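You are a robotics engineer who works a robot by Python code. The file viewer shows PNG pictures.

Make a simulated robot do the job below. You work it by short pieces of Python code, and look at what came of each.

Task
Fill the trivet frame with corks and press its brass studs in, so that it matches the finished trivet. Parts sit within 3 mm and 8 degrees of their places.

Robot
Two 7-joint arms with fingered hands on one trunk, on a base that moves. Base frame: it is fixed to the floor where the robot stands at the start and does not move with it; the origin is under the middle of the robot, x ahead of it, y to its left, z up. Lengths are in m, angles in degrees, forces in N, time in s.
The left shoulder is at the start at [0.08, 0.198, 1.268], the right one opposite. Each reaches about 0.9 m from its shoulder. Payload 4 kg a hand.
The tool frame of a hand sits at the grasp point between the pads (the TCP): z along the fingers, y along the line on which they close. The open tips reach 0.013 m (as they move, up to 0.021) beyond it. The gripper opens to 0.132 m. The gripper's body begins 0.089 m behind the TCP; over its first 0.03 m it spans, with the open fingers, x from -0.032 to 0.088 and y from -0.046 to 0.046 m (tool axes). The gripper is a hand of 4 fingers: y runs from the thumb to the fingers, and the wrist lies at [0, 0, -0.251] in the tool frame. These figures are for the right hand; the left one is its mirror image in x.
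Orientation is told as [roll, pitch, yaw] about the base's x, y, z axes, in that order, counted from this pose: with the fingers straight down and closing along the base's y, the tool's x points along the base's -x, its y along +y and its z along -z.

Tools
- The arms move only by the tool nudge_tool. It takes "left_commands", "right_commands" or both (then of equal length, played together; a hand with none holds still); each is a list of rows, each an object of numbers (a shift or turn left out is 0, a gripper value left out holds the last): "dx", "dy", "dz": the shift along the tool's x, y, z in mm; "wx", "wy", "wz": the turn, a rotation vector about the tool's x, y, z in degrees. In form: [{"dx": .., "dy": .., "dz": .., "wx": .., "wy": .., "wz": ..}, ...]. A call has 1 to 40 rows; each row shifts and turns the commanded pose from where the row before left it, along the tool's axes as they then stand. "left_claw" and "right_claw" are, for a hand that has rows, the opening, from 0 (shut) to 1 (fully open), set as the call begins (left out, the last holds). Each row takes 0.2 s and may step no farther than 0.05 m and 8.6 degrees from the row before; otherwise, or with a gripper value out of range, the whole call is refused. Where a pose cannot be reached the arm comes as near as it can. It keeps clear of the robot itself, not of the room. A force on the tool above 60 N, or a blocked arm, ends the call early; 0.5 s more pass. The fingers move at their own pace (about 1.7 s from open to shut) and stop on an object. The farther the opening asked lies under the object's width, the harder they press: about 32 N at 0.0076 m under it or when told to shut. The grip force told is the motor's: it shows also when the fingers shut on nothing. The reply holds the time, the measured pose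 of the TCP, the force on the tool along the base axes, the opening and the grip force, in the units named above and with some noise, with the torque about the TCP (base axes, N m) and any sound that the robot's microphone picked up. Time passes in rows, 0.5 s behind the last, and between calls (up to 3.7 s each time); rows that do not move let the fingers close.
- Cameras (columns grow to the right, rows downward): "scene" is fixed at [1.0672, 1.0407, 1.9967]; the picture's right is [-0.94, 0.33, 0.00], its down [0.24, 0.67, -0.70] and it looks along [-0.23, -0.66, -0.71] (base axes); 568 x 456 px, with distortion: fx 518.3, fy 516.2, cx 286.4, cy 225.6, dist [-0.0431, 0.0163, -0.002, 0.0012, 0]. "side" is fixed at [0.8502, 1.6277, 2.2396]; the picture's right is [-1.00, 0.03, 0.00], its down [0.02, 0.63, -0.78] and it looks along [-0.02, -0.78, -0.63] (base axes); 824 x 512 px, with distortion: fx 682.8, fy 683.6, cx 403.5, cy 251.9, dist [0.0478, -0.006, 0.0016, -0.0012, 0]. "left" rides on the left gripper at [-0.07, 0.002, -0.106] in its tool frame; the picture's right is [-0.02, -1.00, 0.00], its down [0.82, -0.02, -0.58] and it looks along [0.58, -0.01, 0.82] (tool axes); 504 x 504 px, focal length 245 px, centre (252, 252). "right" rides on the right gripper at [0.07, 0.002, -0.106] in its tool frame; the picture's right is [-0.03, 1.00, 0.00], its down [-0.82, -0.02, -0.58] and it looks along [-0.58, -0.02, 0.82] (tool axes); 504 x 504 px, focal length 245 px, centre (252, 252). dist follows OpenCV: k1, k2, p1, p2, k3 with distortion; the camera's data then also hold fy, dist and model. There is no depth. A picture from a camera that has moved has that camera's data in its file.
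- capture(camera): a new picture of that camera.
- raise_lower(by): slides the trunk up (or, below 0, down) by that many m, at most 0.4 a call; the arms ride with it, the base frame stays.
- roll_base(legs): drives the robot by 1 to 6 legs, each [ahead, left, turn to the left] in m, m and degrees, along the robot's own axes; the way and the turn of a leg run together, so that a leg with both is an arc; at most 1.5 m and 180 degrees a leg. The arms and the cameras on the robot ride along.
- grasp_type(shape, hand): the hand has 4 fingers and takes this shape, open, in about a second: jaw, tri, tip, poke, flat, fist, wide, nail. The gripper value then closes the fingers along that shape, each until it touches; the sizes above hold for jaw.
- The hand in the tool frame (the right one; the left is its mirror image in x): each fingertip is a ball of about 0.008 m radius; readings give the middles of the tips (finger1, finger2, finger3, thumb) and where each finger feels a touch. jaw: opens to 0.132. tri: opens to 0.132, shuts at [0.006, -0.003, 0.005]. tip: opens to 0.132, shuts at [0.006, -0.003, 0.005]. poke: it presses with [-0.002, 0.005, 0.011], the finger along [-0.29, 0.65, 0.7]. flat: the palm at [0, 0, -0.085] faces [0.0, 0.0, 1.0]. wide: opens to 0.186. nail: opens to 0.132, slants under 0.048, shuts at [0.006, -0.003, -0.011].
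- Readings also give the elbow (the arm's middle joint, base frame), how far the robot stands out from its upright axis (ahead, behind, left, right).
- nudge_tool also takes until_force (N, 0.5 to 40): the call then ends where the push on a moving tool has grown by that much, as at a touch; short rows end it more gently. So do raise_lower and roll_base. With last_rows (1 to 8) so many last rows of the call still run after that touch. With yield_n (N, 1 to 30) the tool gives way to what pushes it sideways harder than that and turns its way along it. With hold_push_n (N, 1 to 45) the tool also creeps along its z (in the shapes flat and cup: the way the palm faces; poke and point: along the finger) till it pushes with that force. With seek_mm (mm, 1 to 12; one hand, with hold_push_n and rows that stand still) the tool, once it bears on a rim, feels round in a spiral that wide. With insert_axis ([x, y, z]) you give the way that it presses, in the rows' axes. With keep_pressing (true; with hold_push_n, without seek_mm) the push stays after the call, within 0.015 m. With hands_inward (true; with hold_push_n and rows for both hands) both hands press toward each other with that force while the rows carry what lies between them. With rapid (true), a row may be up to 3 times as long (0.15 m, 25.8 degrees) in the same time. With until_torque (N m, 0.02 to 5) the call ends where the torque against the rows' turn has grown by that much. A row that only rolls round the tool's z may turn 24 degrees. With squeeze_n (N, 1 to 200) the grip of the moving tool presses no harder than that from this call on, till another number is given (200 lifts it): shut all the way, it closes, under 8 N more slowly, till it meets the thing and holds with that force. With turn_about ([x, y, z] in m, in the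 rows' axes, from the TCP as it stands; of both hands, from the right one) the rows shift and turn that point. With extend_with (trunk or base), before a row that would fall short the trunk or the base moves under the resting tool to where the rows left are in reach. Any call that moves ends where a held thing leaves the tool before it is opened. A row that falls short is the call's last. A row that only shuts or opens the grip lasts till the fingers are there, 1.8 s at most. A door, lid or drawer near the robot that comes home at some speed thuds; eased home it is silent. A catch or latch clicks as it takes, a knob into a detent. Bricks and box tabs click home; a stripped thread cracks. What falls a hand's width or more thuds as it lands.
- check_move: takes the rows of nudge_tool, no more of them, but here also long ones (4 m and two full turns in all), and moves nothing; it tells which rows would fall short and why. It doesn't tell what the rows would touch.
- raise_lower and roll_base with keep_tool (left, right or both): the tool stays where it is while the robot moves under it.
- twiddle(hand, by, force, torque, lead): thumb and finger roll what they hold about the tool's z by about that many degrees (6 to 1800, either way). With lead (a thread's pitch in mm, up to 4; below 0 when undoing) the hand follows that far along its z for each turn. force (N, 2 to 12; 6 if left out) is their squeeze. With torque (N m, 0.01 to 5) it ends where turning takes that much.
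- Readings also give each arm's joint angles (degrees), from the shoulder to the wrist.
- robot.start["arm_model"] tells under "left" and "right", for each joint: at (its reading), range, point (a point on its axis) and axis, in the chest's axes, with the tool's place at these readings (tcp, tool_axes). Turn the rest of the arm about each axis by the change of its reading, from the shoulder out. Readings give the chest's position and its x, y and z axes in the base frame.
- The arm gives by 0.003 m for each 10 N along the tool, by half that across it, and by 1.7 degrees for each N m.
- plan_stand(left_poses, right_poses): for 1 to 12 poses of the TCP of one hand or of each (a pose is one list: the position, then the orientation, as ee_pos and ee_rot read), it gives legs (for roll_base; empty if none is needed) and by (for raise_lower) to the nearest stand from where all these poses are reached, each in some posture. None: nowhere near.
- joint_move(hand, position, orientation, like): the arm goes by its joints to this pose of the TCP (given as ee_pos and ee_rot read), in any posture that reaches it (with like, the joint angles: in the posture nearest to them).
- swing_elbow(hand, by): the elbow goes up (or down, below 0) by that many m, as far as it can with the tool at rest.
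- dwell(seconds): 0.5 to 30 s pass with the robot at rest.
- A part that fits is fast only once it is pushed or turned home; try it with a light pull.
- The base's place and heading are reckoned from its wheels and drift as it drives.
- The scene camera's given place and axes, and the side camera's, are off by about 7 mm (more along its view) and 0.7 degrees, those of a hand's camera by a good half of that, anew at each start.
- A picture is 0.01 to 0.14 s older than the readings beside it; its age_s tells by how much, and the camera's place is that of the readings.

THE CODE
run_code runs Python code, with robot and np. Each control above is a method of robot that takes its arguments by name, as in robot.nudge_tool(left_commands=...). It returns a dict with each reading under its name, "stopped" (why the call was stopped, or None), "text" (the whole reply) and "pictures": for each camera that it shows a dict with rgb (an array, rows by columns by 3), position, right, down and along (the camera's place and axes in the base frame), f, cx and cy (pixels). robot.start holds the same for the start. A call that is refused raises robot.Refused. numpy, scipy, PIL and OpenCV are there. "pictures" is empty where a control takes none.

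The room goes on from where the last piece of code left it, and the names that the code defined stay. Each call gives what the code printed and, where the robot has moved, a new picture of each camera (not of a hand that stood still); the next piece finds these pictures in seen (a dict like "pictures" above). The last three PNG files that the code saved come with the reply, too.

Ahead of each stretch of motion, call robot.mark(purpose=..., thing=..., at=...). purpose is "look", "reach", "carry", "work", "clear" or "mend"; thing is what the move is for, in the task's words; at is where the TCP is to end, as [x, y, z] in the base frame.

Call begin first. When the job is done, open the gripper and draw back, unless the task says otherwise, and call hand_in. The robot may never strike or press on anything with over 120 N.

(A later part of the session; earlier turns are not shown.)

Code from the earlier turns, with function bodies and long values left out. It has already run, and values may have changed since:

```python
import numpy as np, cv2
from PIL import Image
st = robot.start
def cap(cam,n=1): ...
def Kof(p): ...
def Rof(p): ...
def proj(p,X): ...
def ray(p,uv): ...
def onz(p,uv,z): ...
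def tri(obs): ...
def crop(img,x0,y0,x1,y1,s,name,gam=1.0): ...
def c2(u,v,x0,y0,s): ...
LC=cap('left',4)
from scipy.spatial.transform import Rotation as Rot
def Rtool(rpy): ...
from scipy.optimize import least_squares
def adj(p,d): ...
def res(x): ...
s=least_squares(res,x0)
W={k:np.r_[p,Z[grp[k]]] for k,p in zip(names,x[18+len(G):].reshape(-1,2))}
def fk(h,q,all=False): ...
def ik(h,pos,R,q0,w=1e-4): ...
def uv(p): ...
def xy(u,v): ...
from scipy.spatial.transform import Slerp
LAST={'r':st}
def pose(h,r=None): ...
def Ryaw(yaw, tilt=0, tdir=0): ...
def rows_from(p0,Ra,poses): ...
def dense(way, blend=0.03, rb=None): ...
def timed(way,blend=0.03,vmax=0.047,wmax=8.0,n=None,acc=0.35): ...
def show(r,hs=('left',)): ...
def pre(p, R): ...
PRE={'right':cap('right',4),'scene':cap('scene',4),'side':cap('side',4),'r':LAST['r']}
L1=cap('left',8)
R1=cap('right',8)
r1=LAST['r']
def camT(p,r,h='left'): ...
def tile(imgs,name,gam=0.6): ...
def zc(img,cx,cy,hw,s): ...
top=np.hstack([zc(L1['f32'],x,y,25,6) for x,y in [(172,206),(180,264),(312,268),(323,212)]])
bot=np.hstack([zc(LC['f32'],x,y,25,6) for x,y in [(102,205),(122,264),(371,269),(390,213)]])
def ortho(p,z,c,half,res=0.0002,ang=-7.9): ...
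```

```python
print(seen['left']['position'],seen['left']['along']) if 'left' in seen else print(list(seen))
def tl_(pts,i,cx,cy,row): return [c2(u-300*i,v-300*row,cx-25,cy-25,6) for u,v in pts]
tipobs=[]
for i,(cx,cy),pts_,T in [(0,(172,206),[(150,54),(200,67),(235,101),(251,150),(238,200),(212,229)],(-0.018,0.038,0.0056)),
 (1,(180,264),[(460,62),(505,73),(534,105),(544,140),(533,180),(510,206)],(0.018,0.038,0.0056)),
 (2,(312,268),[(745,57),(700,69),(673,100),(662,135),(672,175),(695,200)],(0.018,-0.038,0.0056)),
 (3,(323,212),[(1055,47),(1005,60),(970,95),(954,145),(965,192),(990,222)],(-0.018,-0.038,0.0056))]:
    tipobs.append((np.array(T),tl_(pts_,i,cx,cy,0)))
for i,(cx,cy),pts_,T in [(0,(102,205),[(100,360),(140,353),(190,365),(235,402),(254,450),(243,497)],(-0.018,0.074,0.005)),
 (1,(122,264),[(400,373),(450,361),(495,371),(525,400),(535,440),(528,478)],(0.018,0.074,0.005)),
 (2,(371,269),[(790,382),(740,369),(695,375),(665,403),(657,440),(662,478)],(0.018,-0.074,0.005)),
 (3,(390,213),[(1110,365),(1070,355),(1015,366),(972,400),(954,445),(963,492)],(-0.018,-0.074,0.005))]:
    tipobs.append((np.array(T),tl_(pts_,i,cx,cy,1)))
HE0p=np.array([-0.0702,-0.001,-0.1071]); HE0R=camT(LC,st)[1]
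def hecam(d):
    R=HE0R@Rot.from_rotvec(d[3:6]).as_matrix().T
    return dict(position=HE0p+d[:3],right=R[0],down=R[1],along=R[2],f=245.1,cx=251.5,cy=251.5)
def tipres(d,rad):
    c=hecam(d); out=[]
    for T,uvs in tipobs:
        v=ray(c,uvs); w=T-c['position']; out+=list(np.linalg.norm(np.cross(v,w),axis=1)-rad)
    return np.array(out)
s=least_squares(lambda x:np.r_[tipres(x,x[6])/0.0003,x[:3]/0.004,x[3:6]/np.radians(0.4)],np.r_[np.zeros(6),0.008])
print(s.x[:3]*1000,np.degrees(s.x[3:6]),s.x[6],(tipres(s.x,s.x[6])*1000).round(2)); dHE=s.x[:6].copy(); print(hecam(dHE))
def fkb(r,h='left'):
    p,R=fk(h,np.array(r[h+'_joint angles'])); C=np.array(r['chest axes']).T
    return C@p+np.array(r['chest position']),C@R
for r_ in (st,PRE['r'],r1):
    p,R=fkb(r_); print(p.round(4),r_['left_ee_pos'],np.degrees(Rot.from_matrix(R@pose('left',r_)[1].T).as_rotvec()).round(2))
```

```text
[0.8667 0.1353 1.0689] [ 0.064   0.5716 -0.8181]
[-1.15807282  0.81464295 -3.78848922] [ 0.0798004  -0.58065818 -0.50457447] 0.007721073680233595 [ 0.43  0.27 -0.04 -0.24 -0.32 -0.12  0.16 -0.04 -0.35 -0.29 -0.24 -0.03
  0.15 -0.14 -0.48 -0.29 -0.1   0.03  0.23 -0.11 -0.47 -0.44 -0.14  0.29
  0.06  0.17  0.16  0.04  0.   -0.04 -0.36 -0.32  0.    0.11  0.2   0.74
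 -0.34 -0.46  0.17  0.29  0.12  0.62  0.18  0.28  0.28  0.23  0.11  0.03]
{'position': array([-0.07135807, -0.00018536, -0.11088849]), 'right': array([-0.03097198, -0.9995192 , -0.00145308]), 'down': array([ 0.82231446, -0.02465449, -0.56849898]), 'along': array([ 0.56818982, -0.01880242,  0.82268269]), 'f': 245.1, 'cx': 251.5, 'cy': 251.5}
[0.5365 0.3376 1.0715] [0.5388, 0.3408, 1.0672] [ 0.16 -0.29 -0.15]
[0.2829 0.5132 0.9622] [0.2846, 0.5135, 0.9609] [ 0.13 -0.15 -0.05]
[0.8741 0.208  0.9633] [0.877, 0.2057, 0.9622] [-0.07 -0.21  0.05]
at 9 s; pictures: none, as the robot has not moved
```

```python
def view(p,r,d=None,h='left'):
    # picture with camera pose from the tool reading and my own mount calibration
    c=hecam(dHE if d is None else d); pt,Rt=pose(h,r); q=dict(p)
    q['position']=pt+Rt@c['position']; q['right'],q['down'],q['along']=Rof(c)@Rt.T; q['cx']=q['cy']=251.5
    return q
V1=view(L1,r1)
cb={'B1':(163,756),'B2':(156,862),'B3':(152,948),'B4':(149,1019),'C4':(336,1022),'C5':(318,1082)}
for z in (0.876,0.882,0.888):
    print(z,{k:onz(V1,[c2(*v,200,0,3)],z)[0,:2].round(4).tolist() for k,v in cb.items()})
print({k:W[k][:2].round(4).tolist() for k in cb})
sb={'t2':(676,118),'t3':(588,389),'t4':(518,577)}
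for z in (0.884,0.890,0.896):
    print(z,{k:onz(V1,[c2(*v,200,0,3)],z)[0,:2].round(4).tolist() for k,v in sb.items()})
print({k:W[k][:2].round(4).tolist() for k in sb})
c=hecam(dHE)
for uv_,xx in [((130,206),-0.027),((67,249),-0.029),((351,216),-0.027)]:
    v=ray(c,[uv_])[0]; print(c['position']+v*(xx-c['position'][0])/v[0])
print('B1 ends',onz(V1,[c2(90,756,200,0,3),c2(237,756,200,0,3),c2(163,717,200,0,3),c2(163,795,200,0,3)],0.882))
```

```text
0.876 {'B1': [0.8787, 0.2707], 'B2': [0.8858, 0.3168], 'B3': [0.8922, 0.3624], 'B4': [0.8984, 0.4075], 'C4': [0.8179, 0.4183], 'C5': [0.8248, 0.4633]}
0.882 {'B1': [0.8784, 0.2666], 'B2': [0.8853, 0.3113], 'B3': [0.8915, 0.3555], 'B4': [0.8975, 0.3992], 'C4': [0.8194, 0.4097], 'C5': [0.8261, 0.4534]}
0.888 {'B1': [0.878, 0.2625], 'B2': [0.8847, 0.3058], 'B3': [0.8907, 0.3486], 'B4': [0.8965, 0.3909], 'C4': [0.8209, 0.401], 'C5': [0.8274, 0.4434]}
{'B1': [0.8865, 0.2699], 'B2': [0.893, 0.3164], 'B3': [0.8994, 0.3621], 'B4': [0.906, 0.4081], 'C4': [0.8263, 0.4178], 'C5': [0.8326, 0.4638]}
0.884 {'t2': [0.7633, 0.1249], 't3': [0.7696, 0.1725], 't4': [0.7779, 0.2174]}
0.89 {'t2': [0.7666, 0.1252], 't3': [0.7727, 0.1713], 't4': [0.7807, 0.2148]}
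0.896 {'t2': [0.7699, 0.1255], 't3': [0.7758, 0.1701], 't4': [0.7836, 0.2121]}
{'t2': [0.7755, 0.1256], 't3': [0.7815, 0.1713], 't4': [0.7883, 0.2166]}
[-0.027       0.04935727 -0.01525869]
[-0.029       0.05312147 -0.05062746]
[-0.027      -0.04296626 -0.01898083]
B1 ends [[0.90127915 0.26416198 0.882     ]
 [0.85510673 0.26908403 0.882     ]
 [0.87692196 0.25224099 0.882     ]
 [0.87989509 0.28206002 0.882     ]]
at 9 s; pictures: none, as the robot has not moved
```

```python
GP=np.array([-0.018,0,0.0056])   # middle between the two near fingertips
TILT=25
def Rg(yaw,tilt=None): return Ryaw(yaw,TILT if tilt is None else tilt,yaw+180)
def tcp_for(G,R): return np.array(G,float)-R@GP
def Gnow(r=None):
    p,R=pose('left',r); return p+R@GP
def mv(way,blend=0.03,claw=None,check=False,start=None,vmax=0.047,acc=0.35,hold=0,quiet=False,**kw):
    # way: list of (G,R) of the pinch point
    p0,Ra=start or pose('left')
    g=timed([(p0+Ra@GP,Ra)]+list(way),blend,vmax=vmax,acc=acc)
    rows=rows_from(p0,Ra,[(tcp_for(G,R),R) for G,R in g])+[{}]*hold
    if check:
        print(len(rows),robot.check_move(left_commands=rows)['text'].split('\n')[0]); return
    if claw is not None: kw['left_claw']=float(claw)
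    r=robot.nudge_tool(left_commands=rows,**kw)
    if quiet: LAST['r']=r
    else: show(r)
    return r
Gh=np.array([0.8786,0.270,0.921])
mv([(Gh,Rg(-97.5))],check=True)
robot.mark(purpose='reach',thing='tan cork',at=[float(v) for v in tcp_for(Gh-[0,0,0.037],Rg(-97.5))])
r=mv([(Gh,Rg(-97.5))],claw=0.43,vmax=0.03); print(r['left_fingertips'],list(r['pictures']))
print(Gnow())
L2=cap('left',6); r2=r; print(camT(L2,r2)[0], camT(r['pictures']['left'],r)[0] if 'left' in r['pictures'] else '')
crop(L2['f32'],100,50,400,350,3,'a.png',0.7)
```

```text
6 every row is in reach
t 10.1 stopped None
left [0.878, 0.2858, 0.9321] [0.3, 25.0, -97.6] F [0.0, 0.1, 0.6] w 0.0565 g 0.1 q [53.5, -24.1, 65.8, 75.2, 26.0, -134.9, 21.3]
[[-0.0181, 0.0357, 0.0049], [0.0174, 0.0361, 0.0051], [0.0179, -0.0364, 0.0056], [-0.0184, -0.0358, 0.0045]] []
[0.8761845  0.27197173 0.91941762]
[-0.07285696  0.00023955 -0.10812098]
at 10 s; pictures: scene, left, side, a.png
```

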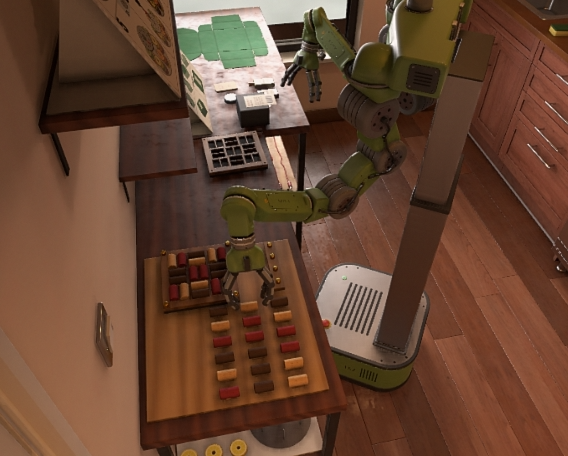

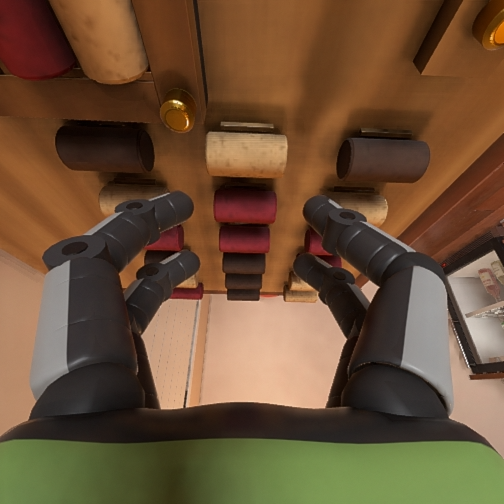

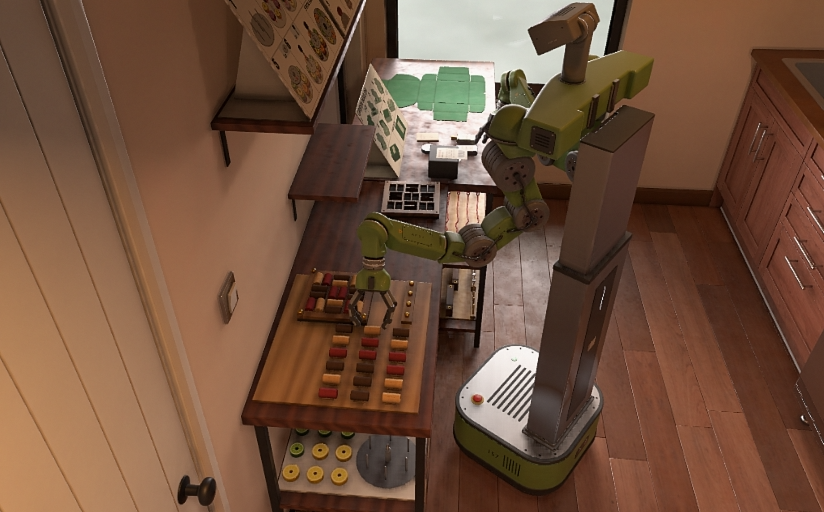

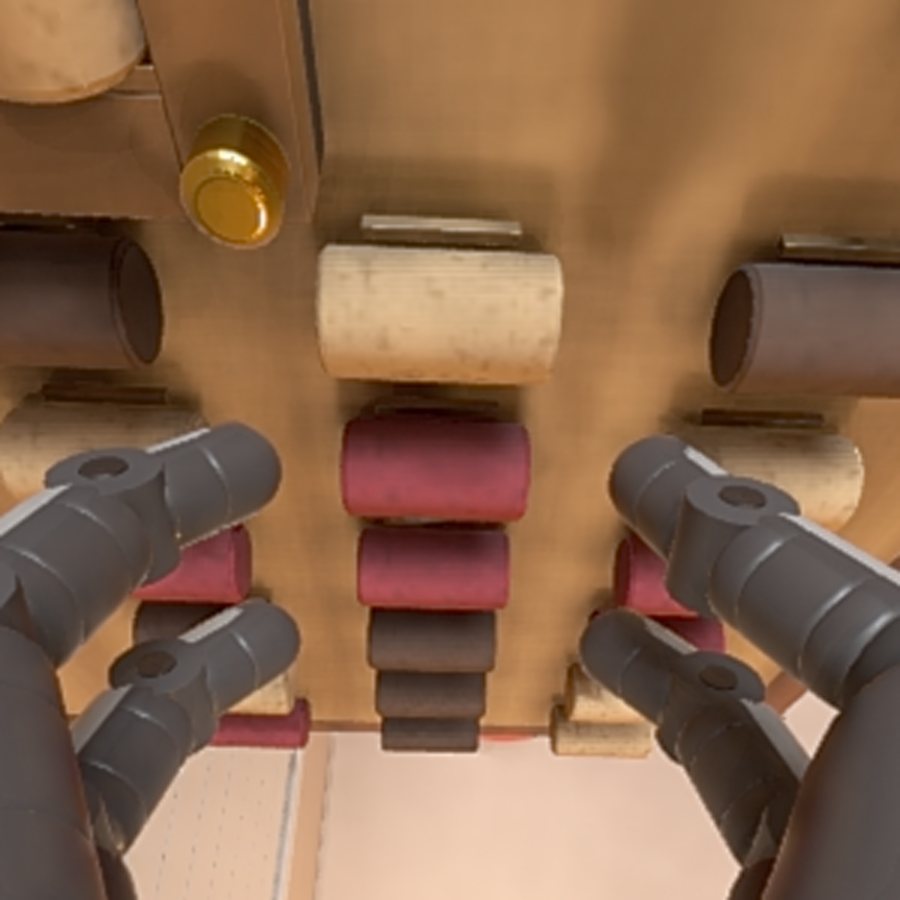

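```python
from scipy.ndimage import map_coordinates, gaussian_filter
from scipy.optimize import minimize
def pj(p,X):
    Xc=(np.asarray(X,float)-p['position'])@np.array([p['right'],p['down'],p['along']]).T
    return np.stack([p['f']*Xc[...,0]/Xc[...,2]+p['cx'],p['f']*Xc[...,1]/Xc[...,2]+p['cy']],-1)
CR,CL,CH=0.012,0.045,0.001
def cork_pts(c,ax,r=None,L=None):
    r=r or CR; L=L or CL
    ax=np.array(ax,float); ax/=np.linalg.norm(ax); e1=np.cross(ax,[0.3,0.1,1.]); e1/=np.linalg.norm(e1); e2=np.cross(ax,e1)
    a=np.linspace(0,2*np.pi,48,endpoint=False); ring=np.outer(np.cos(a),e1)+np.outer(np.sin(a),e2)
    return np.vstack([np.array(c)+ax*s*l+ring*rr for s in(-1,1) for l,rr in((L/2,r-CH),(L/2-CH,r))])
def contour(p,c,ax,r=None,L=None,n=80):
    uv_=pj(p,cork_pts(c,ax,r,L)); h=cv2.convexHull(uv_.astype(np.float32),returnPoints=False)[:,0]; P_=uv_[h]; P_=np.vstack([P_,P_[:1]])
    s=np.r_[0,np.cumsum(np.linalg.norm(np.diff(P_,axis=0),axis=1))]; t=np.linspace(0,s[-1],n,endpoint=False)
    f=lambda t:np.c_[np.interp(t%s[-1],s,P_[:,0]),np.interp(t%s[-1],s,P_[:,1])]
    Q=f(t); T=f(t+1)-f(t-1); N=np.c_[T[:,1],-T[:,0]]; N/=np.linalg.norm(N,axis=1,keepdims=True)
    N*=np.sign(((Q-Q.mean(0))*N).sum(1))[:,None]
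    return Q,N
def feat(p):
    if 'lg' not in p: p['lg']=np.sqrt(np.clip(p['f32'],1,255)/255.)
    return p['lg']
def edges(p,Q,N,rng=3.0):
    t=np.arange(-rng-.5,rng+.51,0.25); X=Q[:,None,:]+N[:,None,:]*t[None,:,None]; im=feat(p)
    v=np.stack([map_coordinates(im[...,k],[X[...,1],X[...,0]],order=1,mode='nearest') for k in range(3)],-1)
    g=np.linalg.norm(v[:,4:]-v[:,:-4],axis=-1); tt=t[2:-2]
    gw=g*np.exp(-0.5*(tt/(rng*1.0))**2); i=np.clip(gw.argmax(1),2,len(tt)-3); k=np.arange(len(Q))
    w=np.stack([g[k,i+j] for j in(-2,-1,0,1,2)],1); w=(w-w.min(1,keepdims=True)*0.9)+1e-9
    off=(w*np.stack([tt[i+j] for j in(-2,-1,0,1,2)],1)).sum(1)/w.sum(1)
    return Q+N*off[:,None],g[k,i]
def supp(p,c,ax,N,r=None,L=None):
    return (pj(p,cork_pts(c,ax,r,L))@N.T).max(0)
def axof(yaw,pit=0): 
    a,b=np.radians([yaw,pit]); return np.array([np.cos(a)*np.cos(b),np.sin(a)*np.cos(b),np.sin(b)])
def overlay(p,polys,box,s,name=None,gam=0.65,closed=True):
    x0,y0,x1,y1=[int(v) for v in box]; x0=max(x0,0);y0=max(y0,0)
    c=cv2.resize((255*(np.clip(p['f32'][y0:y1,x0:x1],0,255)/255)**gam).astype(np.float32),None,fx=s,fy=s,interpolation=cv2.INTER_CUBIC)
    c=np.ascontiguousarray(np.clip(c,0,255).astype(np.uint8))
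    for k,Q in enumerate(polys):
        col=(0,255,0)
        if isinstance(Q,tuple): Q,col=Q
        q=((np.array(Q)-[x0,y0]+.5)*s-.5)*16
        cv2.polylines(c,[q.astype(np.int32)],closed,col,1,cv2.LINE_AA,4)
    if name: Image.fromarray(c).save(name)
    return c
def fit_cork(views,x0,free,sig=None,rngs=(5,3,2,1.5),mask=None):
    # x=[x,y,z,yaw,r,L,pitch]
    x=np.array(x0,float); sc=np.array([1e-3,1e-3,1e-3,1,1e-3,1e-3,1]); xi=x.copy()
    for rng in rngs:
        E=[]
        for p in views:
            Q,N=contour(p,x[:3],axof(x[3],x[6]),x[4],x[5]); 
            if mask is not None: m=mask(Q,N); Q,N=Q[m],N[m]
            e,g=edges(p,Q,N,rng); E.append((p,e,N,np.minimum(g/0.06,1)))
        def f(d):
            y=x.copy(); y[free]+=d*sc[free]
            out=[w*(supp(p,y[:3],axof(y[3],y[6]),N,y[4],y[5])-(e*N).sum(1)) for p,e,N,w in E]
            if sig is not None: out.append(((y-xi)/sc)[free]/np.array(sig))
            return np.concatenate(out)
        s=least_squares(f,np.zeros(len(free)),loss='soft_l1',f_scale=0.4,diff_step=None,x_scale=1.0)
        x[free]+=s.x*sc[free]
    return x,np.median(np.abs(s.fun))
def viewc(p,d=None):
    # camera pose as the picture reports it, corrected by my mount calibration
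    c=hecam(dHE if d is None else d); Rt=Rof(p).T@HE0R; pt=p['position']-Rt@HE0p; q=dict(p)
    q['position']=pt+Rt@c['position']; q['right'],q['down'],q['along']=Rof(c)@Rt.T; q['cx']=q['cy']=251.5; q['tcp']=pt; q['Rt']=Rt
    return q
for nm,(Va,Vb) in {'reading':(view(L1,r1),view(L2,r2)),'camera':(viewc(L1),viewc(L2))}.items():
    ims=[]
    for k,c0 in {'B1':(0.8786,0.270),'B2':(0.8857,0.316)}.items():
        xa,_=fit_cork([Va],[*c0,0.877,-7.5,CR,CL,0],[0,1,3]); xb,_=fit_cork([Vb],[*c0,0.877,-7.5,CR,CL,0],[0,1,3])
        xa,ea=fit_cork([Va],xa,[0,1,3,4,5],rngs=(2,1.5)); xb,eb=fit_cork([Vb],xb,[0,1,3,4,5],rngs=(2,1.5))
        x,e=fit_cork([Va,Vb],(xa+xb)/2,[0,1,2,3,4,5],rngs=(3,2,1.5))
        print(nm,k,xa.round(4),xb.round(4),'\n   both',x.round(4),round(e,2))
        for V_ in (Va,Vb):
            Q,_=contour(V_,x[:3],axof(x[3]),x[4],x[5]); m=Q.mean(0); ims.append(overlay(V_,[Q],(m[0]-50,m[1]-35,int(m[0]-50)+100,int(m[1]-35)+70),5))
Image.fromarray(np.vstack([np.hstack(ims[:2]),np.hstack(ims[2:])])).save('a.png')
```

```text
reading B1 [ 0.879   0.2699  0.877  -7.9762  0.012   0.0453  0.    ] [ 0.8782  0.2731  0.877  -8.3869  0.0121  0.0456  0.    ] 
   both [ 0.8753  0.2543  0.901  -9.0132  0.0102  0.0366  0.    ] 0.39
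reading B2 [0.8856 0.3181 0.877  7.5601 0.0129 0.0446 0.    ] [8.84700e-01 3.19200e-01 8.77000e-01 1.21959e+01 1.21000e-02 4.50000e-02
 0.00000e+00] 
   both [0.8855 0.3238 0.8726 7.3886 0.0128 0.0466 0.    ] 0.52
camera B1 [ 0.8787  0.2683  0.877  -7.4104  0.012   0.0452  0.    ] [ 0.8785  0.2705  0.877  -6.2951  0.0116  0.0458  0.    ] 
   both [ 0.8772  0.2603  0.8895 -7.7044  0.0112  0.041   0.    ] 0.33
camera B2 [0.8852 0.3164 0.877  7.9381 0.0128 0.0445 0.    ] [ 0.8851  0.3185  0.877  -1.9666  0.0113  0.0468  0.    ] 
   both [0.8843 0.3121 0.8821 3.4251 0.0113 0.0443 0.    ] 0.5
at 10 s; pictures: a.png
```

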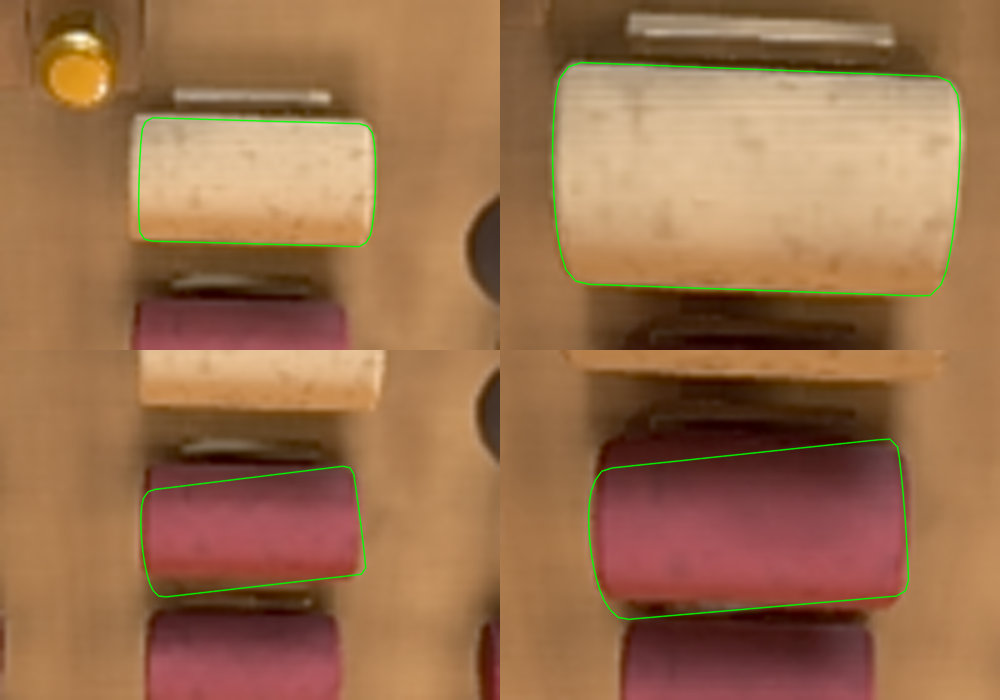

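```python
CL=0.0453
CMD={'G':Gh.copy(),'R':Rg(-97.5)}
LOG=[]
def go(way,blend=0.03,**kw):
    r=mv(way,blend,start=(tcp_for(CMD['G'],CMD['R']),CMD['R']),**kw)
    if r is None: return
    CMD['G'],CMD['R']=np.array(way[-1][0],float),way[-1][1]
    if r['stopped']: print('STOPPED',r['stopped'])
    return r
def look(n=4,tag=''):
    p=viewc(cap('left',n)); r=LAST['r']; p['G']=p['tcp']+p['Rt']@GP
    e=dict(tag=tag,cmdG=CMD['G'].copy(),cmdR=CMD['R'].copy(),r={k:v for k,v in r.items() if k!='pictures'},p=p); LOG.append(e)
    print(tag,'read-cmd',((Gnow()-CMD['G'])*1000).round(1),np.degrees(Rot.from_matrix(pose('left')[1]@CMD['R'].T).as_rotvec()).round(2),
          'cam-cmd',((p['G']-CMD['G'])*1000).round(1),np.degrees(Rot.from_matrix(p['Rt']@CMD['R'].T).as_rotvec()).round(2))
    return p
def grip(w,**kw):
    r=robot.nudge_tool(left_commands=[{}],left_claw=float(w/0.132),**kw); show(r); return r
look(2,'hover B1')
go([(Gh+[0.0016,0.0013,-0.035],Rg(-97.8))],vmax=0.015)
L3=look(4,'at B1')
crop(L3['f32'],130,130,370,310,4,'a.png',0.7)
r=grip(0.041); print(r['text'])
L4=look(4,'gripped B1')
crop(L4['f32'],130,130,370,310,4,'b.png',0.7)
```

```text
hover B1 read-cmd [-2.4  2.  -1.6] [-0.04 -0.27 -0.23] cam-cmd [-2.  -0.9 -1.7] [ 0.03 -0.22 -0.02]
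t 11.6 stopped None
left [0.8794, 0.2868, 0.8976] [0.2, 25.1, -97.4] F [1.1, -0.2, 0.3] w 0.0565 g 0.1 q [53.6, -23.2, 60.7, 74.9, 21.6, -127.6, 18.3]
at B1 read-cmd [-2.6  1.7 -1.1] [ 0.08 -0.19  0.32] cam-cmd [ 0.4  0.4 -1.1] [ 0.14 -0.16  0.45]
t 12.9 stopped None
left [0.8792, 0.2867, 0.8971] [0.2, 25.1, -97.4] F [1.3, 0.4, 0.7] w 0.0375 g 3.0 q [53.6, -23.2, 60.6, 74.9, 21.5, -127.4, 18.2]
time: 12.9
left_ee_pos: [0.8792, 0.2867, 0.8971]
left_ee_rot: [0.2, 25.1, -97.4]
left_ft_force: [1.3, 0.4, 0.7]
left_mean force: [-0.03, -0.18, 0.09]
left_moment: [0.02, -0.03, 0.0]
left_width: 0.0375
left_gripper_force: 3.0
left_shape: tip
left_fingertips: [[-0.0176, 0.0275, 0.005], [0.018, 0.0158, 0.0022], [0.0177, -0.0157, 0.0016], [-0.0183, -0.0283, 0.0051]]
left_touch: [[-0.0178, 0.0227, 0.0044], -, -, [-0.0188, -0.0214, 0.0057]]
left_joint angles: [53.6, -23.2, 60.6, 74.9, 21.5, -127.4, 18.2]
left_elbow: [0.5749, 0.1179, 1.0438]
right_ee_pos: [0.4437, -0.5196, 0.9899]
right_ee_rot: [0.0, -15.2, 25.3]
right_ft_force: [0.4, 0.4, 1.0]
right_mean force: [0.08, -0.01, -0.03]
right_moment: [0.01, -0.03, 0.01]
right_width: 0.132
right_gripper_force: 0.1
right_shape: jaw
right_fingertips: [[0.0175, 0.0741, 0.0048], [-0.0172, 0.0737, 0.0053], [-0.0184, -0.0745, 0.0052], [0.018, -0.0744, 0.0051]]
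right_joint angles: [28.3, -28.1, 94.3, 50.7, 126.2, 160.3, -67.9]
right_elbow: [0.2841, -0.2782, 1.1227]
left joints allow a turn about the tool's z of: [190.0, -150.0]
trunk travel left (down, up): [-0.722, 0.118]
robot x, y, heading: [0.3223, 0.0064, -40.9]
stands out: [0.527, 0.275, 0.619, 0.434]
chest position: [0.3219, 0.0063, 1.309]
chest axes: [[0.7525, -0.6586, -0.0013], [0.6586, 0.7525, -0.0003], [0.0011, -0.0006, 1.0]]
gripped B1 read-cmd [-2.8  1.6 -1.6] [ 0.08 -0.19  0.32] cam-cmd [ 0.2  0.4 -1.6] [ 0.14 -0.17  0.43]
at 13 s; pictures: scene, left, side, a.png, b.png
```

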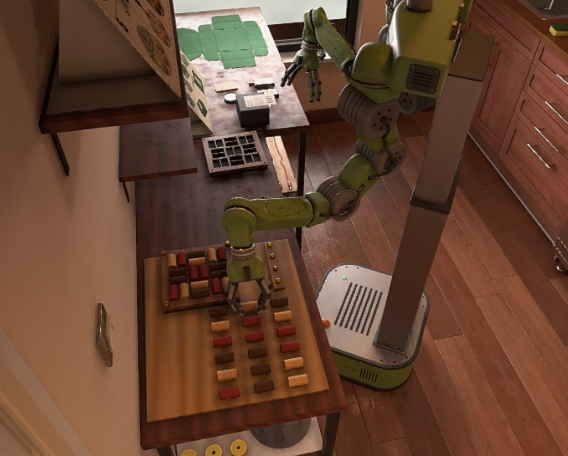

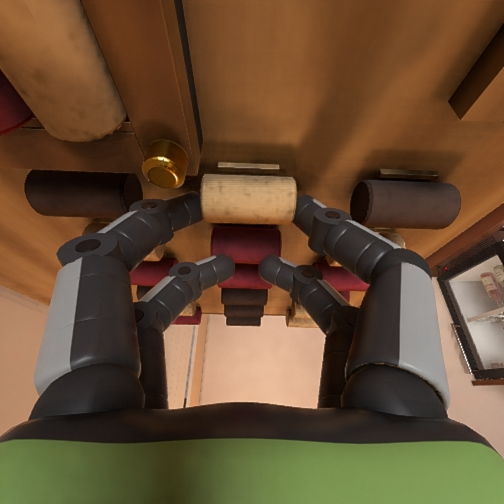

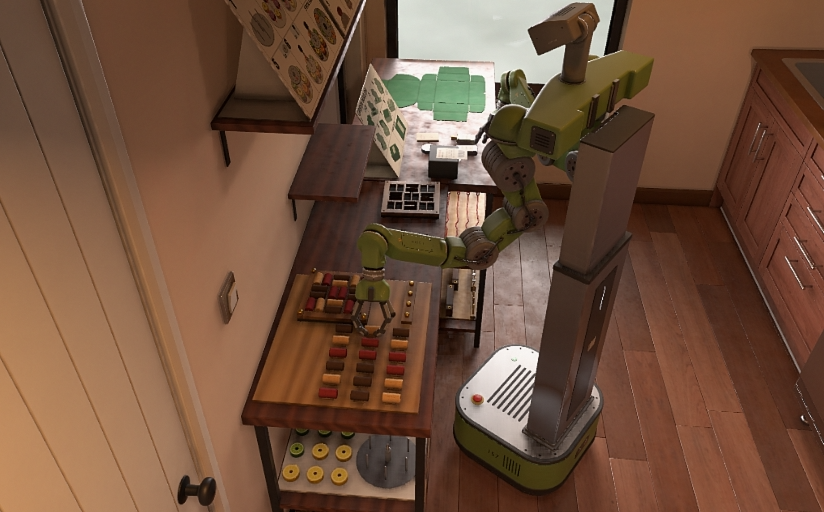

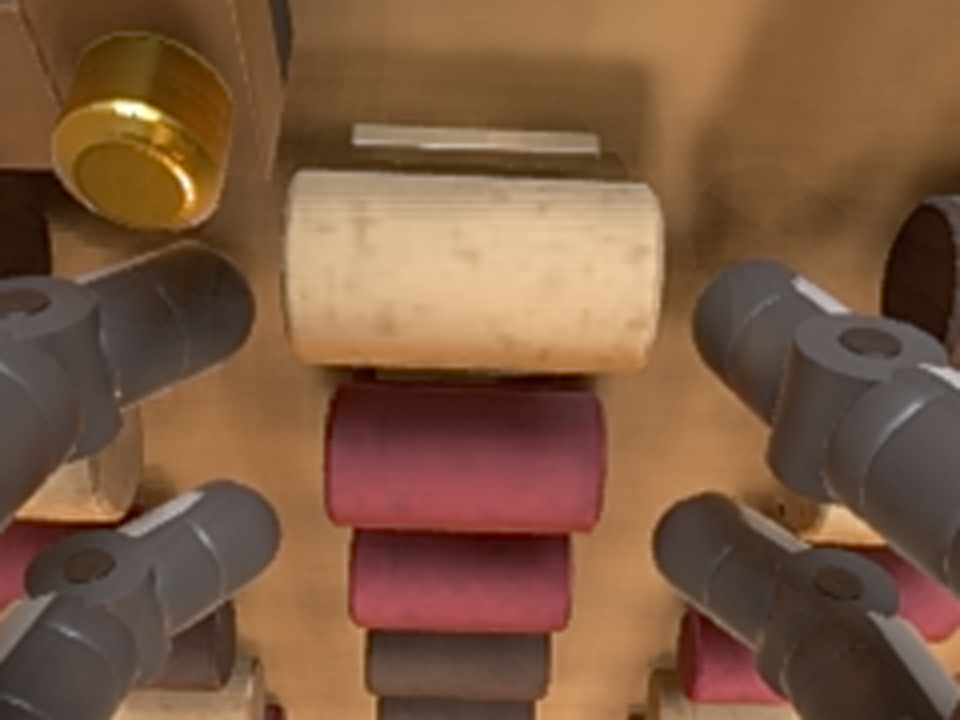

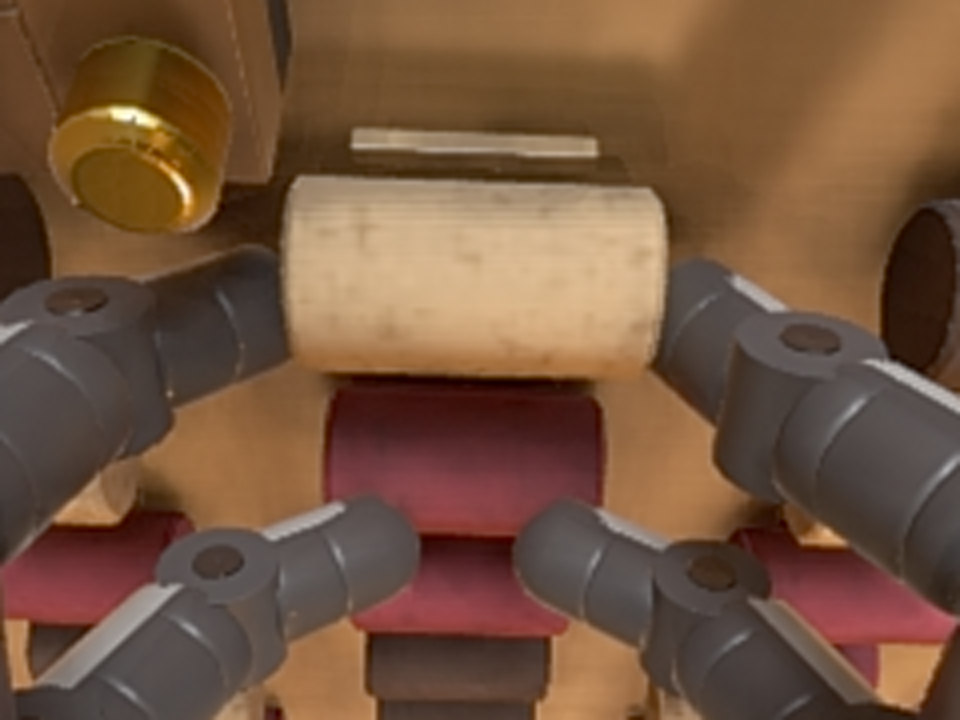

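```python
Va=viewc(L2)
for nm,V_,e in (('hover',Va,LOG[0]),('down',L3,LOG[1]),('grip',L4,LOG[2])):
    x,er=fit_cork([V_],[0.8786,0.2705,0.877,-7.5,CR,CL,0],[0,1,2,3],rngs=(4,3,2,1.5))
    ct=V_['Rt'].T@(x[:3]-V_['tcp'])
    pr,Rr=pose('left',e['r'])
    print(nm,'cam',x[:4].round(4),'read',(pr+Rr@ct).round(4),'cmd',(tcp_for(e['cmdG'],e['cmdR'])+e['cmdR']@ct).round(4),'rel G',((x[:3]-V_['G'])*1000).round(1),round(er,2))
# frame from the right camera and the fixed cameras
R1v=dict(R1)
for nm,uv_ in {'h2':(352,183),'h4':(925,348),'f2':(335,150),'f4':(972,343),'f3':(590,551),'f1':(74,444)}.items():
    print(nm,[onz(R1v,[c2(*uv_,175,255,6)],z)[0,:2].round(4).tolist() for z in (0.878,0.884,0.89)],W[nm][:2].round(4))
```

```text
Traceback (most recent call last):
  File "code20", line 7, in <module>
    print(nm,'cam',x[:4].round(4),'read',(pr+Rr@ct).round(4),'cmd',(tcp_for(e['cmdG'],e['cmdR'])+e['cmdR']@ct).round(4),'rel G',((x[:3]-V_['G'])*1000).round(1),round(er,2))
                                                                                                                                        ~~^^^^^
KeyError: 'G'
at 13 s; pictures: none, as the robot has not moved
```

```python
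for nm,V_,e in (('hover',LOG[0]['p'],LOG[0]),('down',L3,LOG[1]),('grip',L4,LOG[2])):
    x,er=fit_cork([V_],[0.8786,0.2705,0.877,-7.5,CR,CL,0],[0,1,2,3],rngs=(4,3,2,1.5))
    ct=V_['Rt'].T@(x[:3]-V_['tcp'])
    pr,Rr=pose('left',e['r'])
    print(nm,'cam',x[:4].round(4),'read',(pr+Rr@ct).round(4),'cmd',(tcp_for(e['cmdG'],e['cmdR'])+e['cmdR']@ct).round(4),'rel G',((x[:3]-V_['G'])*1000).round(1),round(er,2))
R1v=dict(R1)
for nm,uv_ in {'h2':(352,183),'h4':(925,348),'f2':(335,150),'f4':(972,343),'f3':(590,551),'f1':(74,444)}.items():
    print(nm,[onz(R1v,[c2(*uv_,175,255,6)],z)[0,:2].round(4).tolist() for z in (0.878,0.884,0.89)],W[nm][:2].round(4))
```

```text
hover cam [ 0.8781  0.2693  0.8782 -3.7896] read [0.8777 0.2721 0.8783] cmd [0.8799 0.2701 0.8799] rel G [  1.5   0.1 -41.1] 0.52
down cam [ 0.8801  0.2711  0.8788 -3.9242] read [0.8771 0.2724 0.8788] cmd [0.8797 0.2707 0.8799] rel G [-0.5 -0.6 -6.1] 0.46
grip cam [ 0.8799  0.2695  0.8806 -5.5886] read [0.8769 0.2707 0.8806] cmd [0.8797 0.2691 0.8822] rel G [-0.5 -2.2 -3.8] 0.25
h2 [[0.6556, -0.455], [0.6465, -0.4581], [0.6374, -0.4613]] [ 0.6497 -0.4652]
h4 [[0.6747, -0.2645], [0.665, -0.2735], [0.6553, -0.2824]] [ 0.6661 -0.2854]
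f2 [[0.6433, -0.464], [0.6345, -0.4669], [0.6258, -0.4698]] [ 0.6409 -0.473 ]
f4 [[0.6664, -0.2536], [0.657, -0.2629], [0.6476, -0.2722]] [ 0.6593 -0.2741]
f3 [[0.8715, -0.2744], [0.8558, -0.2831], [0.8401, -0.2918]] [ 0.8561 -0.2909]
f1 [[0.8449, -0.4828], [0.8301, -0.4851], [0.8152, -0.4874]] [ 0.8385 -0.4903]
at 13 s; pictures: none, as the robot has not moved
```

```python
def look(n=4,tag='',quiet=False):
    r=LAST['r']; p=view(cap('left',n),r); p['tcp'],p['Rt']=pose('left',r); p['G']=p['tcp']+p['Rt']@GP
    e=dict(tag=tag,cmdG=CMD['G'].copy(),cmdR=CMD['R'].copy(),r={k:v for k,v in r.items() if k!='pictures'},p=p); LOG.append(e)
    if not quiet: print(tag,'G',p['G'].round(4),'read-cmd',((p['G']-CMD['G'])*1000).round(1),np.degrees(Rot.from_matrix(p['Rt']@CMD['R'].T).as_rotvec()).round(2))
    return p
def review(e):
    p=view(e['p'],e['r']); p['tcp'],p['Rt']=pose('left',e['r']); p['G']=p['tcp']+p['Rt']@GP; e['p']=p; return p
L2v,L3,L4=[review(e) for e in LOG[:3]]
ims=[]
for V_ in (L2v,L3,L4):
    x,er=fit_cork([V_],[0.8775,0.2722,0.8785,-7.5,CR,CL,0],[0,1,2,3],rngs=(2,1.5,1.5)); print(x.round(4),er)
    Q,N=contour(V_,x[:3],axof(x[3])); e,g=edges(V_,Q,N,1.5); m=Q.mean(0).astype(int)
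    ims.append(overlay(V_,[Q,(e,(255,0,255))],(m[0]-60,m[1]-35,m[0]+60,m[1]+35),7))
Image.fromarray(np.vstack(ims)).save('a.png')
```

```text
[ 0.8777  0.2722  0.8781 -4.4514  0.012   0.0453  0.    ] 0.3706616256383979
[ 0.8772  0.2724  0.8788 -4.5985  0.012   0.0453  0.    ] 0.4246894667460702
[ 0.8769  0.2707  0.8806 -5.7469  0.012   0.0453  0.    ] 0.24739759143594142
at 13 s; pictures: a.png
```

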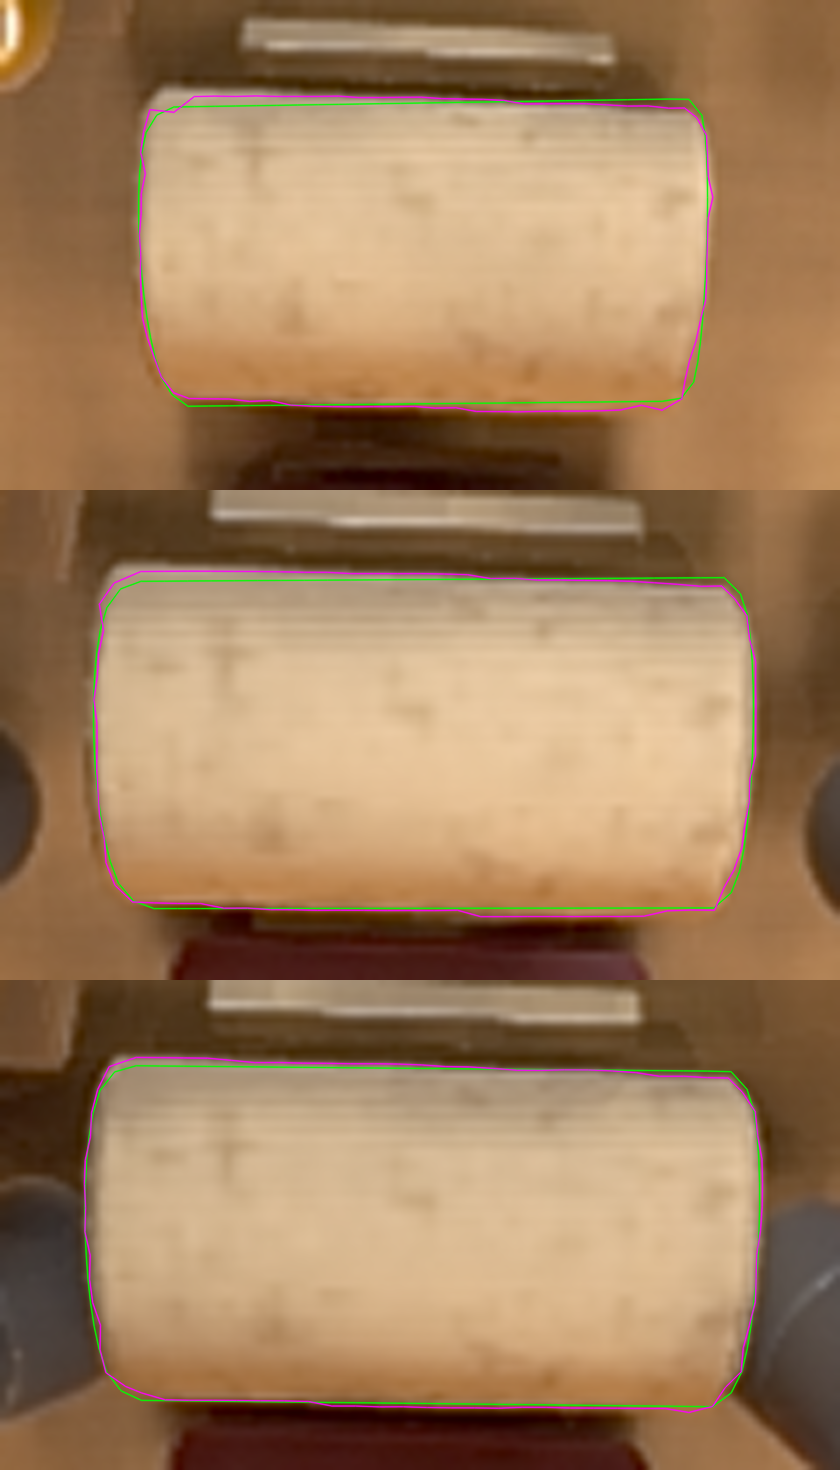

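```python
def sdist(uv_,e):
    h=cv2.convexHull(uv_.astype(np.float32),returnPoints=False)[:,0]; P_=uv_[h]; T=np.roll(P_,-1,0)-P_
    N=np.c_[T[:,1],-T[:,0]]; ln=np.linalg.norm(N,axis=1); k=ln>1e-3; N=N[k]/ln[k,None]; P_=P_[k]
    N*=np.sign(((P_-P_.mean(0))*N).sum(1))[:,None]
    return (e@N.T-(P_*N).sum(1)).max(1)
def fit_cork(views,x0,free,sig=None,rngs=(5,3,2,1.5),mask=None):
    x=np.array(x0,float); sc=np.array([1e-3,1e-3,1e-3,1,1e-3,1e-3,1]); xi=x.copy()
    for rng in rngs:
        E=[]
        for p in views:
            Q,N=contour(p,x[:3],axof(x[3],x[6]),x[4],x[5]); 
            if mask is not None: m=mask(Q,N); Q,N=Q[m],N[m]
            e,g=edges(p,Q,N,rng); E.append((p,e,np.minimum(g/0.06,1)))
        def f(d):
            y=x.copy(); y[free]+=d*sc[free]; cp=cork_pts(y[:3],axof(y[3],y[6]),y[4],y[5])
            out=[w*sdist(pj(p,cp),e) for p,e,w in E]
            if sig is not None: out.append(((y-xi)/sc)[free]/np.array(sig))
            return np.concatenate(out)
        def jac(d): 
            f0=f(d); return np.array([(f(d+0.02*np.eye(len(d))[i])-f0)/0.02 for i in range(len(d))]).T
        s=least_squares(f,np.zeros(len(free)),jac=jac,loss='soft_l1',f_scale=0.3,max_nfev=20)
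        x[free]+=s.x*sc[free]
    return x,np.median(np.abs(s.fun))
for V_ in (V1,L2v,L3,L4):
    x,er=fit_cork([V_],[0.8775,0.2722,0.8785,-7.5,CR,CL,0],[0,1,2,3],rngs=(4,2,1.5,1.5)); print(x.round(4),round(er,2))
    x,er=fit_cork([V_],x,[0,1,2,3,4],rngs=(1.5,1.5)); print('   ',x.round(4),round(er,2))
x,er=fit_cork([L2v,L3],[0.8775,0.2722,0.8785,-7.5,CR,CL,0],[0,1,2,3,4,5],rngs=(2,1.5,1.5)); print(x.round(4),round(er,2))
ims=[]
for k,c0 in {'A1':W['A1'],'C1':W['C1'],'B2':W['B2'],'B3':W['B3']}.items():
    x,er=fit_cork([L2v],[c0[0]-0.0088,c0[1]+0.002,0.8785,-8,CR,CL,0],[0,1,2,3],sig=[5,5,1,3],rngs=(4,2,1.5,1.5)); print(k,x.round(4),round(er,2))
    ims.append(contour(L2v,x[:3],axof(x[3]))[0])
overlay(L2v,ims,(40,100,450,280),3,'a.png');
```

```text
[ 0.8789  0.2687  0.8786 -8.1819  0.012   0.0453  0.    ] 0.19
    [ 0.879   0.2699  0.8769 -8.1986  0.0123  0.0453  0.    ] 0.15
[ 0.8779  0.2714  0.879  -8.1952  0.012   0.0453  0.    ] 0.38
    [ 0.8781  0.2726  0.8775 -8.2455  0.0124  0.0453  0.    ] 0.19
[ 0.8774  0.2713  0.8797 -7.939   0.012   0.0453  0.    ] 0.36
    [ 0.8775  0.2727  0.8785 -8.0037  0.0124  0.0453  0.    ] 0.19
[ 0.877   0.2703  0.8809 -7.6218  0.012   0.0453  0.    ] 0.27
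    [ 0.8771  0.2709  0.8804 -7.6146  0.0122  0.0453  0.    ] 0.16
[ 0.8773  0.27    0.8809 -8.1009  0.012   0.044   0.    ] 0.2
A1 [ 0.9584  0.2599  0.8792 -8.1648  0.012   0.0453  0.    ] 0.19
C1 [ 0.7978  0.2831  0.8784 -8.6145  0.012   0.0453  0.    ] 0.17
B2 [ 0.8848  0.3173  0.8789 -8.0693  0.012   0.0453  0.    ] 0.32
B3 [ 0.8914  0.363   0.8781 -7.8851  0.012   0.0453  0.    ] 0.23
at 13 s; pictures: a.png
```

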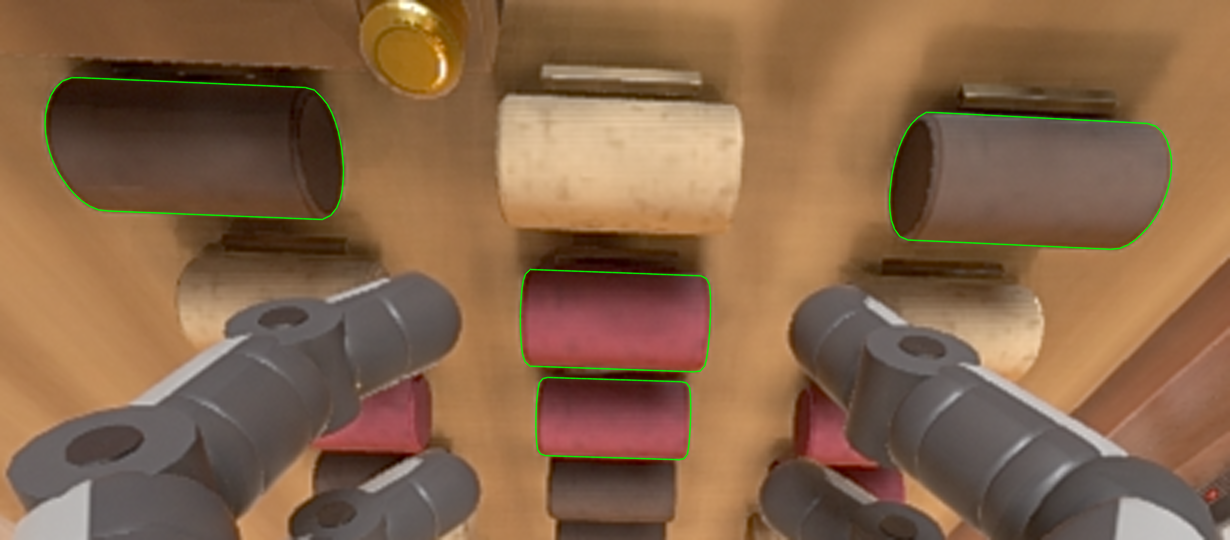

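```python
CR,CL=0.0122,0.045
FR={'c':np.array([0.745,-0.375]),'yaw':-5.3,'z':0.886,'p':0.0543,'q':0.0136}
def slot(name,FR_=None):
    F=FR_ or FR; i,j,s=int(name[0]),int(name[1]),(1 if name[2]=='+' else -1)
    a,b=(i-1)*F['p'],(j-1)*F['p']; alongv=(i+j)%2==0
    if alongv: a+=s*F['q']
    else: b+=s*F['q']
    t=np.radians(F['yaw']); return np.r_[F['c']+a*np.array([np.cos(t),np.sin(t)])+b*np.array([-np.sin(t),np.cos(t)]),F['z']],alongv
def sm(t): t=np.clip(t,0,1); return t*t*(3-2*t)
def woff(yaw,tilt):
    R=Rg(yaw,tilt); return (R@(np.array([0,0,-0.251])-GP))
def transit(G0,y0,G1,y1,t0=TILT,t1=TILT,zt=0.945,mid=(0.765,0.04),up=0.018,down=0.0,n=240):
    s=np.linspace(0,1,n); yaw=y0+(y1-y0)*s; tl=t0+(t1-t0)*s
    Wa=(G0+woff(y0,t0))[:2]; Wb=(G1+woff(y1,t1))[:2]; M=xy(*mid); d0,d1=np.linalg.norm(M-Wa),np.linalg.norm(M-Wb); sm_=d0/(d0+d1)
    C=(M-(1-sm_)**2*Wa-sm_**2*Wb)/(2*sm_*(1-sm_))
    Wp=((1-s)**2)[:,None]*Wa+(2*s*(1-s))[:,None]*C+(s*s)[:,None]*Wb
    Gs=np.array([np.r_[w-woff(y,t)[:2],0] for w,y,t in zip(Wp,yaw,tl)])
    L=np.r_[0,np.cumsum(np.linalg.norm(np.diff(Gs,axis=0),axis=1))]
    za,zb=G0[2]+up,G1[2]+down
    q=lambda d,l: np.sqrt(1-(1-np.clip(d/l,0,1))**2)
    Gs[:,2]=zt-(zt-za)*(1-q(L,0.05))-(zt-zb)*(1-q(L[-1]-L,0.06))
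    Rs=[Rg(y,t) for y,t in zip(yaw,tl)]
    Gs=list(Gs)
    if up>0: Gs=[np.array(G0,float)]+Gs; Rs=[Rs[0]]+Rs
    if down>0: Gs=Gs+[np.array(G1,float)]; Rs=Rs+[Rs[-1]]
    return np.array(Gs),np.array(Rs)
def timed2(Gs,Rs,vmax=0.046,wmax=8.2,acc=0.3,dec=0.25,vz=0.022):
    T=np.array([tcp_for(G,R) for G,R in zip(Gs,Rs)]); Rd=Rot.from_matrix(Rs); D=np.diff(T,axis=0)
    ds=np.maximum(np.sqrt((np.linalg.norm(D[:,:2],axis=1)/vmax)**2+(D[:,2]/vz)**2),np.degrees((Rd[:-1].inv()*Rd[1:]).magnitude())/wmax)+1e-9
    s=np.r_[0,np.cumsum(ds)]; L=s[-1]
    def prof(n): k=np.arange(n); return np.minimum(1,np.minimum((k+.8)*acc,(n-1-k+.6)*dec))
    n=1
    while prof(n).sum()<L: n+=1
    v=prof(n); sk=np.minimum(np.cumsum(v)/v.sum()*L,L)
    Tk=np.array([np.interp(sk,s,T[:,j]) for j in range(3)]).T; Rk=Slerp(s,Rd)(sk).as_matrix()
    return list(zip(Tk,Rk))
def fly(Gs,Rs,claw=None,check=False,tk={},**kw):
    g=timed2(Gs,Rs,**tk); rows=rows_from(tcp_for(CMD['G'],CMD['R']),CMD['R'],g)
    c=robot.check_move(left_commands=rows)['text'].split('\n')[0]
    if check or not c.startswith('every row'):
        print(len(rows),c)
        if check: return g
        raise RuntimeError('not in reach')
    if claw is not None: kw['left_claw']=float(claw)
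    r=robot.nudge_tool(left_commands=rows,**kw); show(r)
    CMD['G'],CMD['R']=Gs[-1].copy(),Rs[-1].copy()
    if r['stopped']: raise RuntimeError(r['stopped'])
    return r
S,av=slot('12-'); Gh=S+[0,0,0.045]
Gs,Rs=transit(CMD['G'],-97.8,Gh,-275.3)
g=fly(Gs,Rs,check=True)
for T,R in g: print(np.r_[uv(T+R@GP),(T+R@GP)[2]].round(3),'wrist',np.r_[uv(T+R@[0,0,-0.251])].round(3),'block',np.r_[uv(T+R@[0.055,0,-0.16]),(T+R@[0.055,0,-0.16])[2]].round(3))
```

```text
27 every row is in reach
[0.844 0.369 0.891] wrist [0.842 0.277] block [0.844 0.365 1.072]
[0.844 0.369 0.903] wrist [0.842 0.277] block [0.844 0.365 1.084]
[0.844 0.365 0.921] wrist [0.839 0.273] block [0.844 0.361 1.102]
[0.847 0.347 0.938] wrist [0.83  0.256] block [0.846 0.343 1.119]
[0.85  0.325 0.945] wrist [0.821 0.238] block [0.849 0.321 1.126]
[0.853 0.301 0.945] wrist [0.812 0.219] block [0.851 0.298 1.126]
[0.856 0.276 0.945] wrist [0.804 0.2  ] block [0.854 0.273 1.126]
[0.859 0.249 0.945] wrist [0.797 0.181] block [0.857 0.246 1.126]
[0.861 0.22  0.945] wrist [0.79  0.162] block [0.858 0.218 1.126]
[0.863 0.191 0.945] wrist [0.785 0.142] block [0.86  0.189 1.126]
[0.864 0.16  0.945] wrist [0.779 0.123] block [0.86  0.159 1.126]
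[0.864 0.129 0.945] wrist [0.775 0.104] block [0.86  0.128 1.126]
[0.862 0.097 0.945] wrist [0.771 0.084] block [0.859 0.096 1.126]
[0.86  0.064 0.945] wrist [0.768 0.065] block [0.856 0.064 1.126]
[0.857 0.032 0.945] wrist [0.766 0.045] block [0.853 0.032 1.126]
[ 0.852 -0.     0.945] wrist [0.764 0.026] block [8.480e-01 1.000e-03 1.126e+00]
[ 0.847 -0.032  0.945] wrist [0.763 0.006] block [ 0.843 -0.031  1.126]
[ 0.84  -0.063  0.945] wrist [ 0.762 -0.014] block [ 0.837 -0.061  1.126]
[ 0.833 -0.094  0.945] wrist [ 0.763 -0.034] block [ 0.83  -0.091  1.126]
[ 0.825 -0.123  0.945] wrist [ 0.764 -0.054] block [ 0.822 -0.12   1.126]
[ 0.816 -0.151  0.945] wrist [ 0.766 -0.074] block [ 0.814 -0.148  1.126]
[ 0.808 -0.177  0.945] wrist [ 0.768 -0.094] block [ 0.806 -0.174  1.126]
[ 0.799 -0.202  0.945] wrist [ 0.771 -0.114] block [ 0.798 -0.199  1.126]
[ 0.791 -0.223  0.943] wrist [ 0.775 -0.133] block [ 0.79  -0.22   1.123]
[ 0.786 -0.238  0.939] wrist [ 0.778 -0.146] block [ 0.785 -0.234  1.12 ]
[ 0.782 -0.246  0.934] wrist [ 0.779 -0.154] block [ 0.782 -0.242  1.115]
[ 0.782 -0.248  0.931] wrist [ 0.78  -0.155] block [ 0.782 -0.244  1.112]
at 13 s; pictures: scene, side
```

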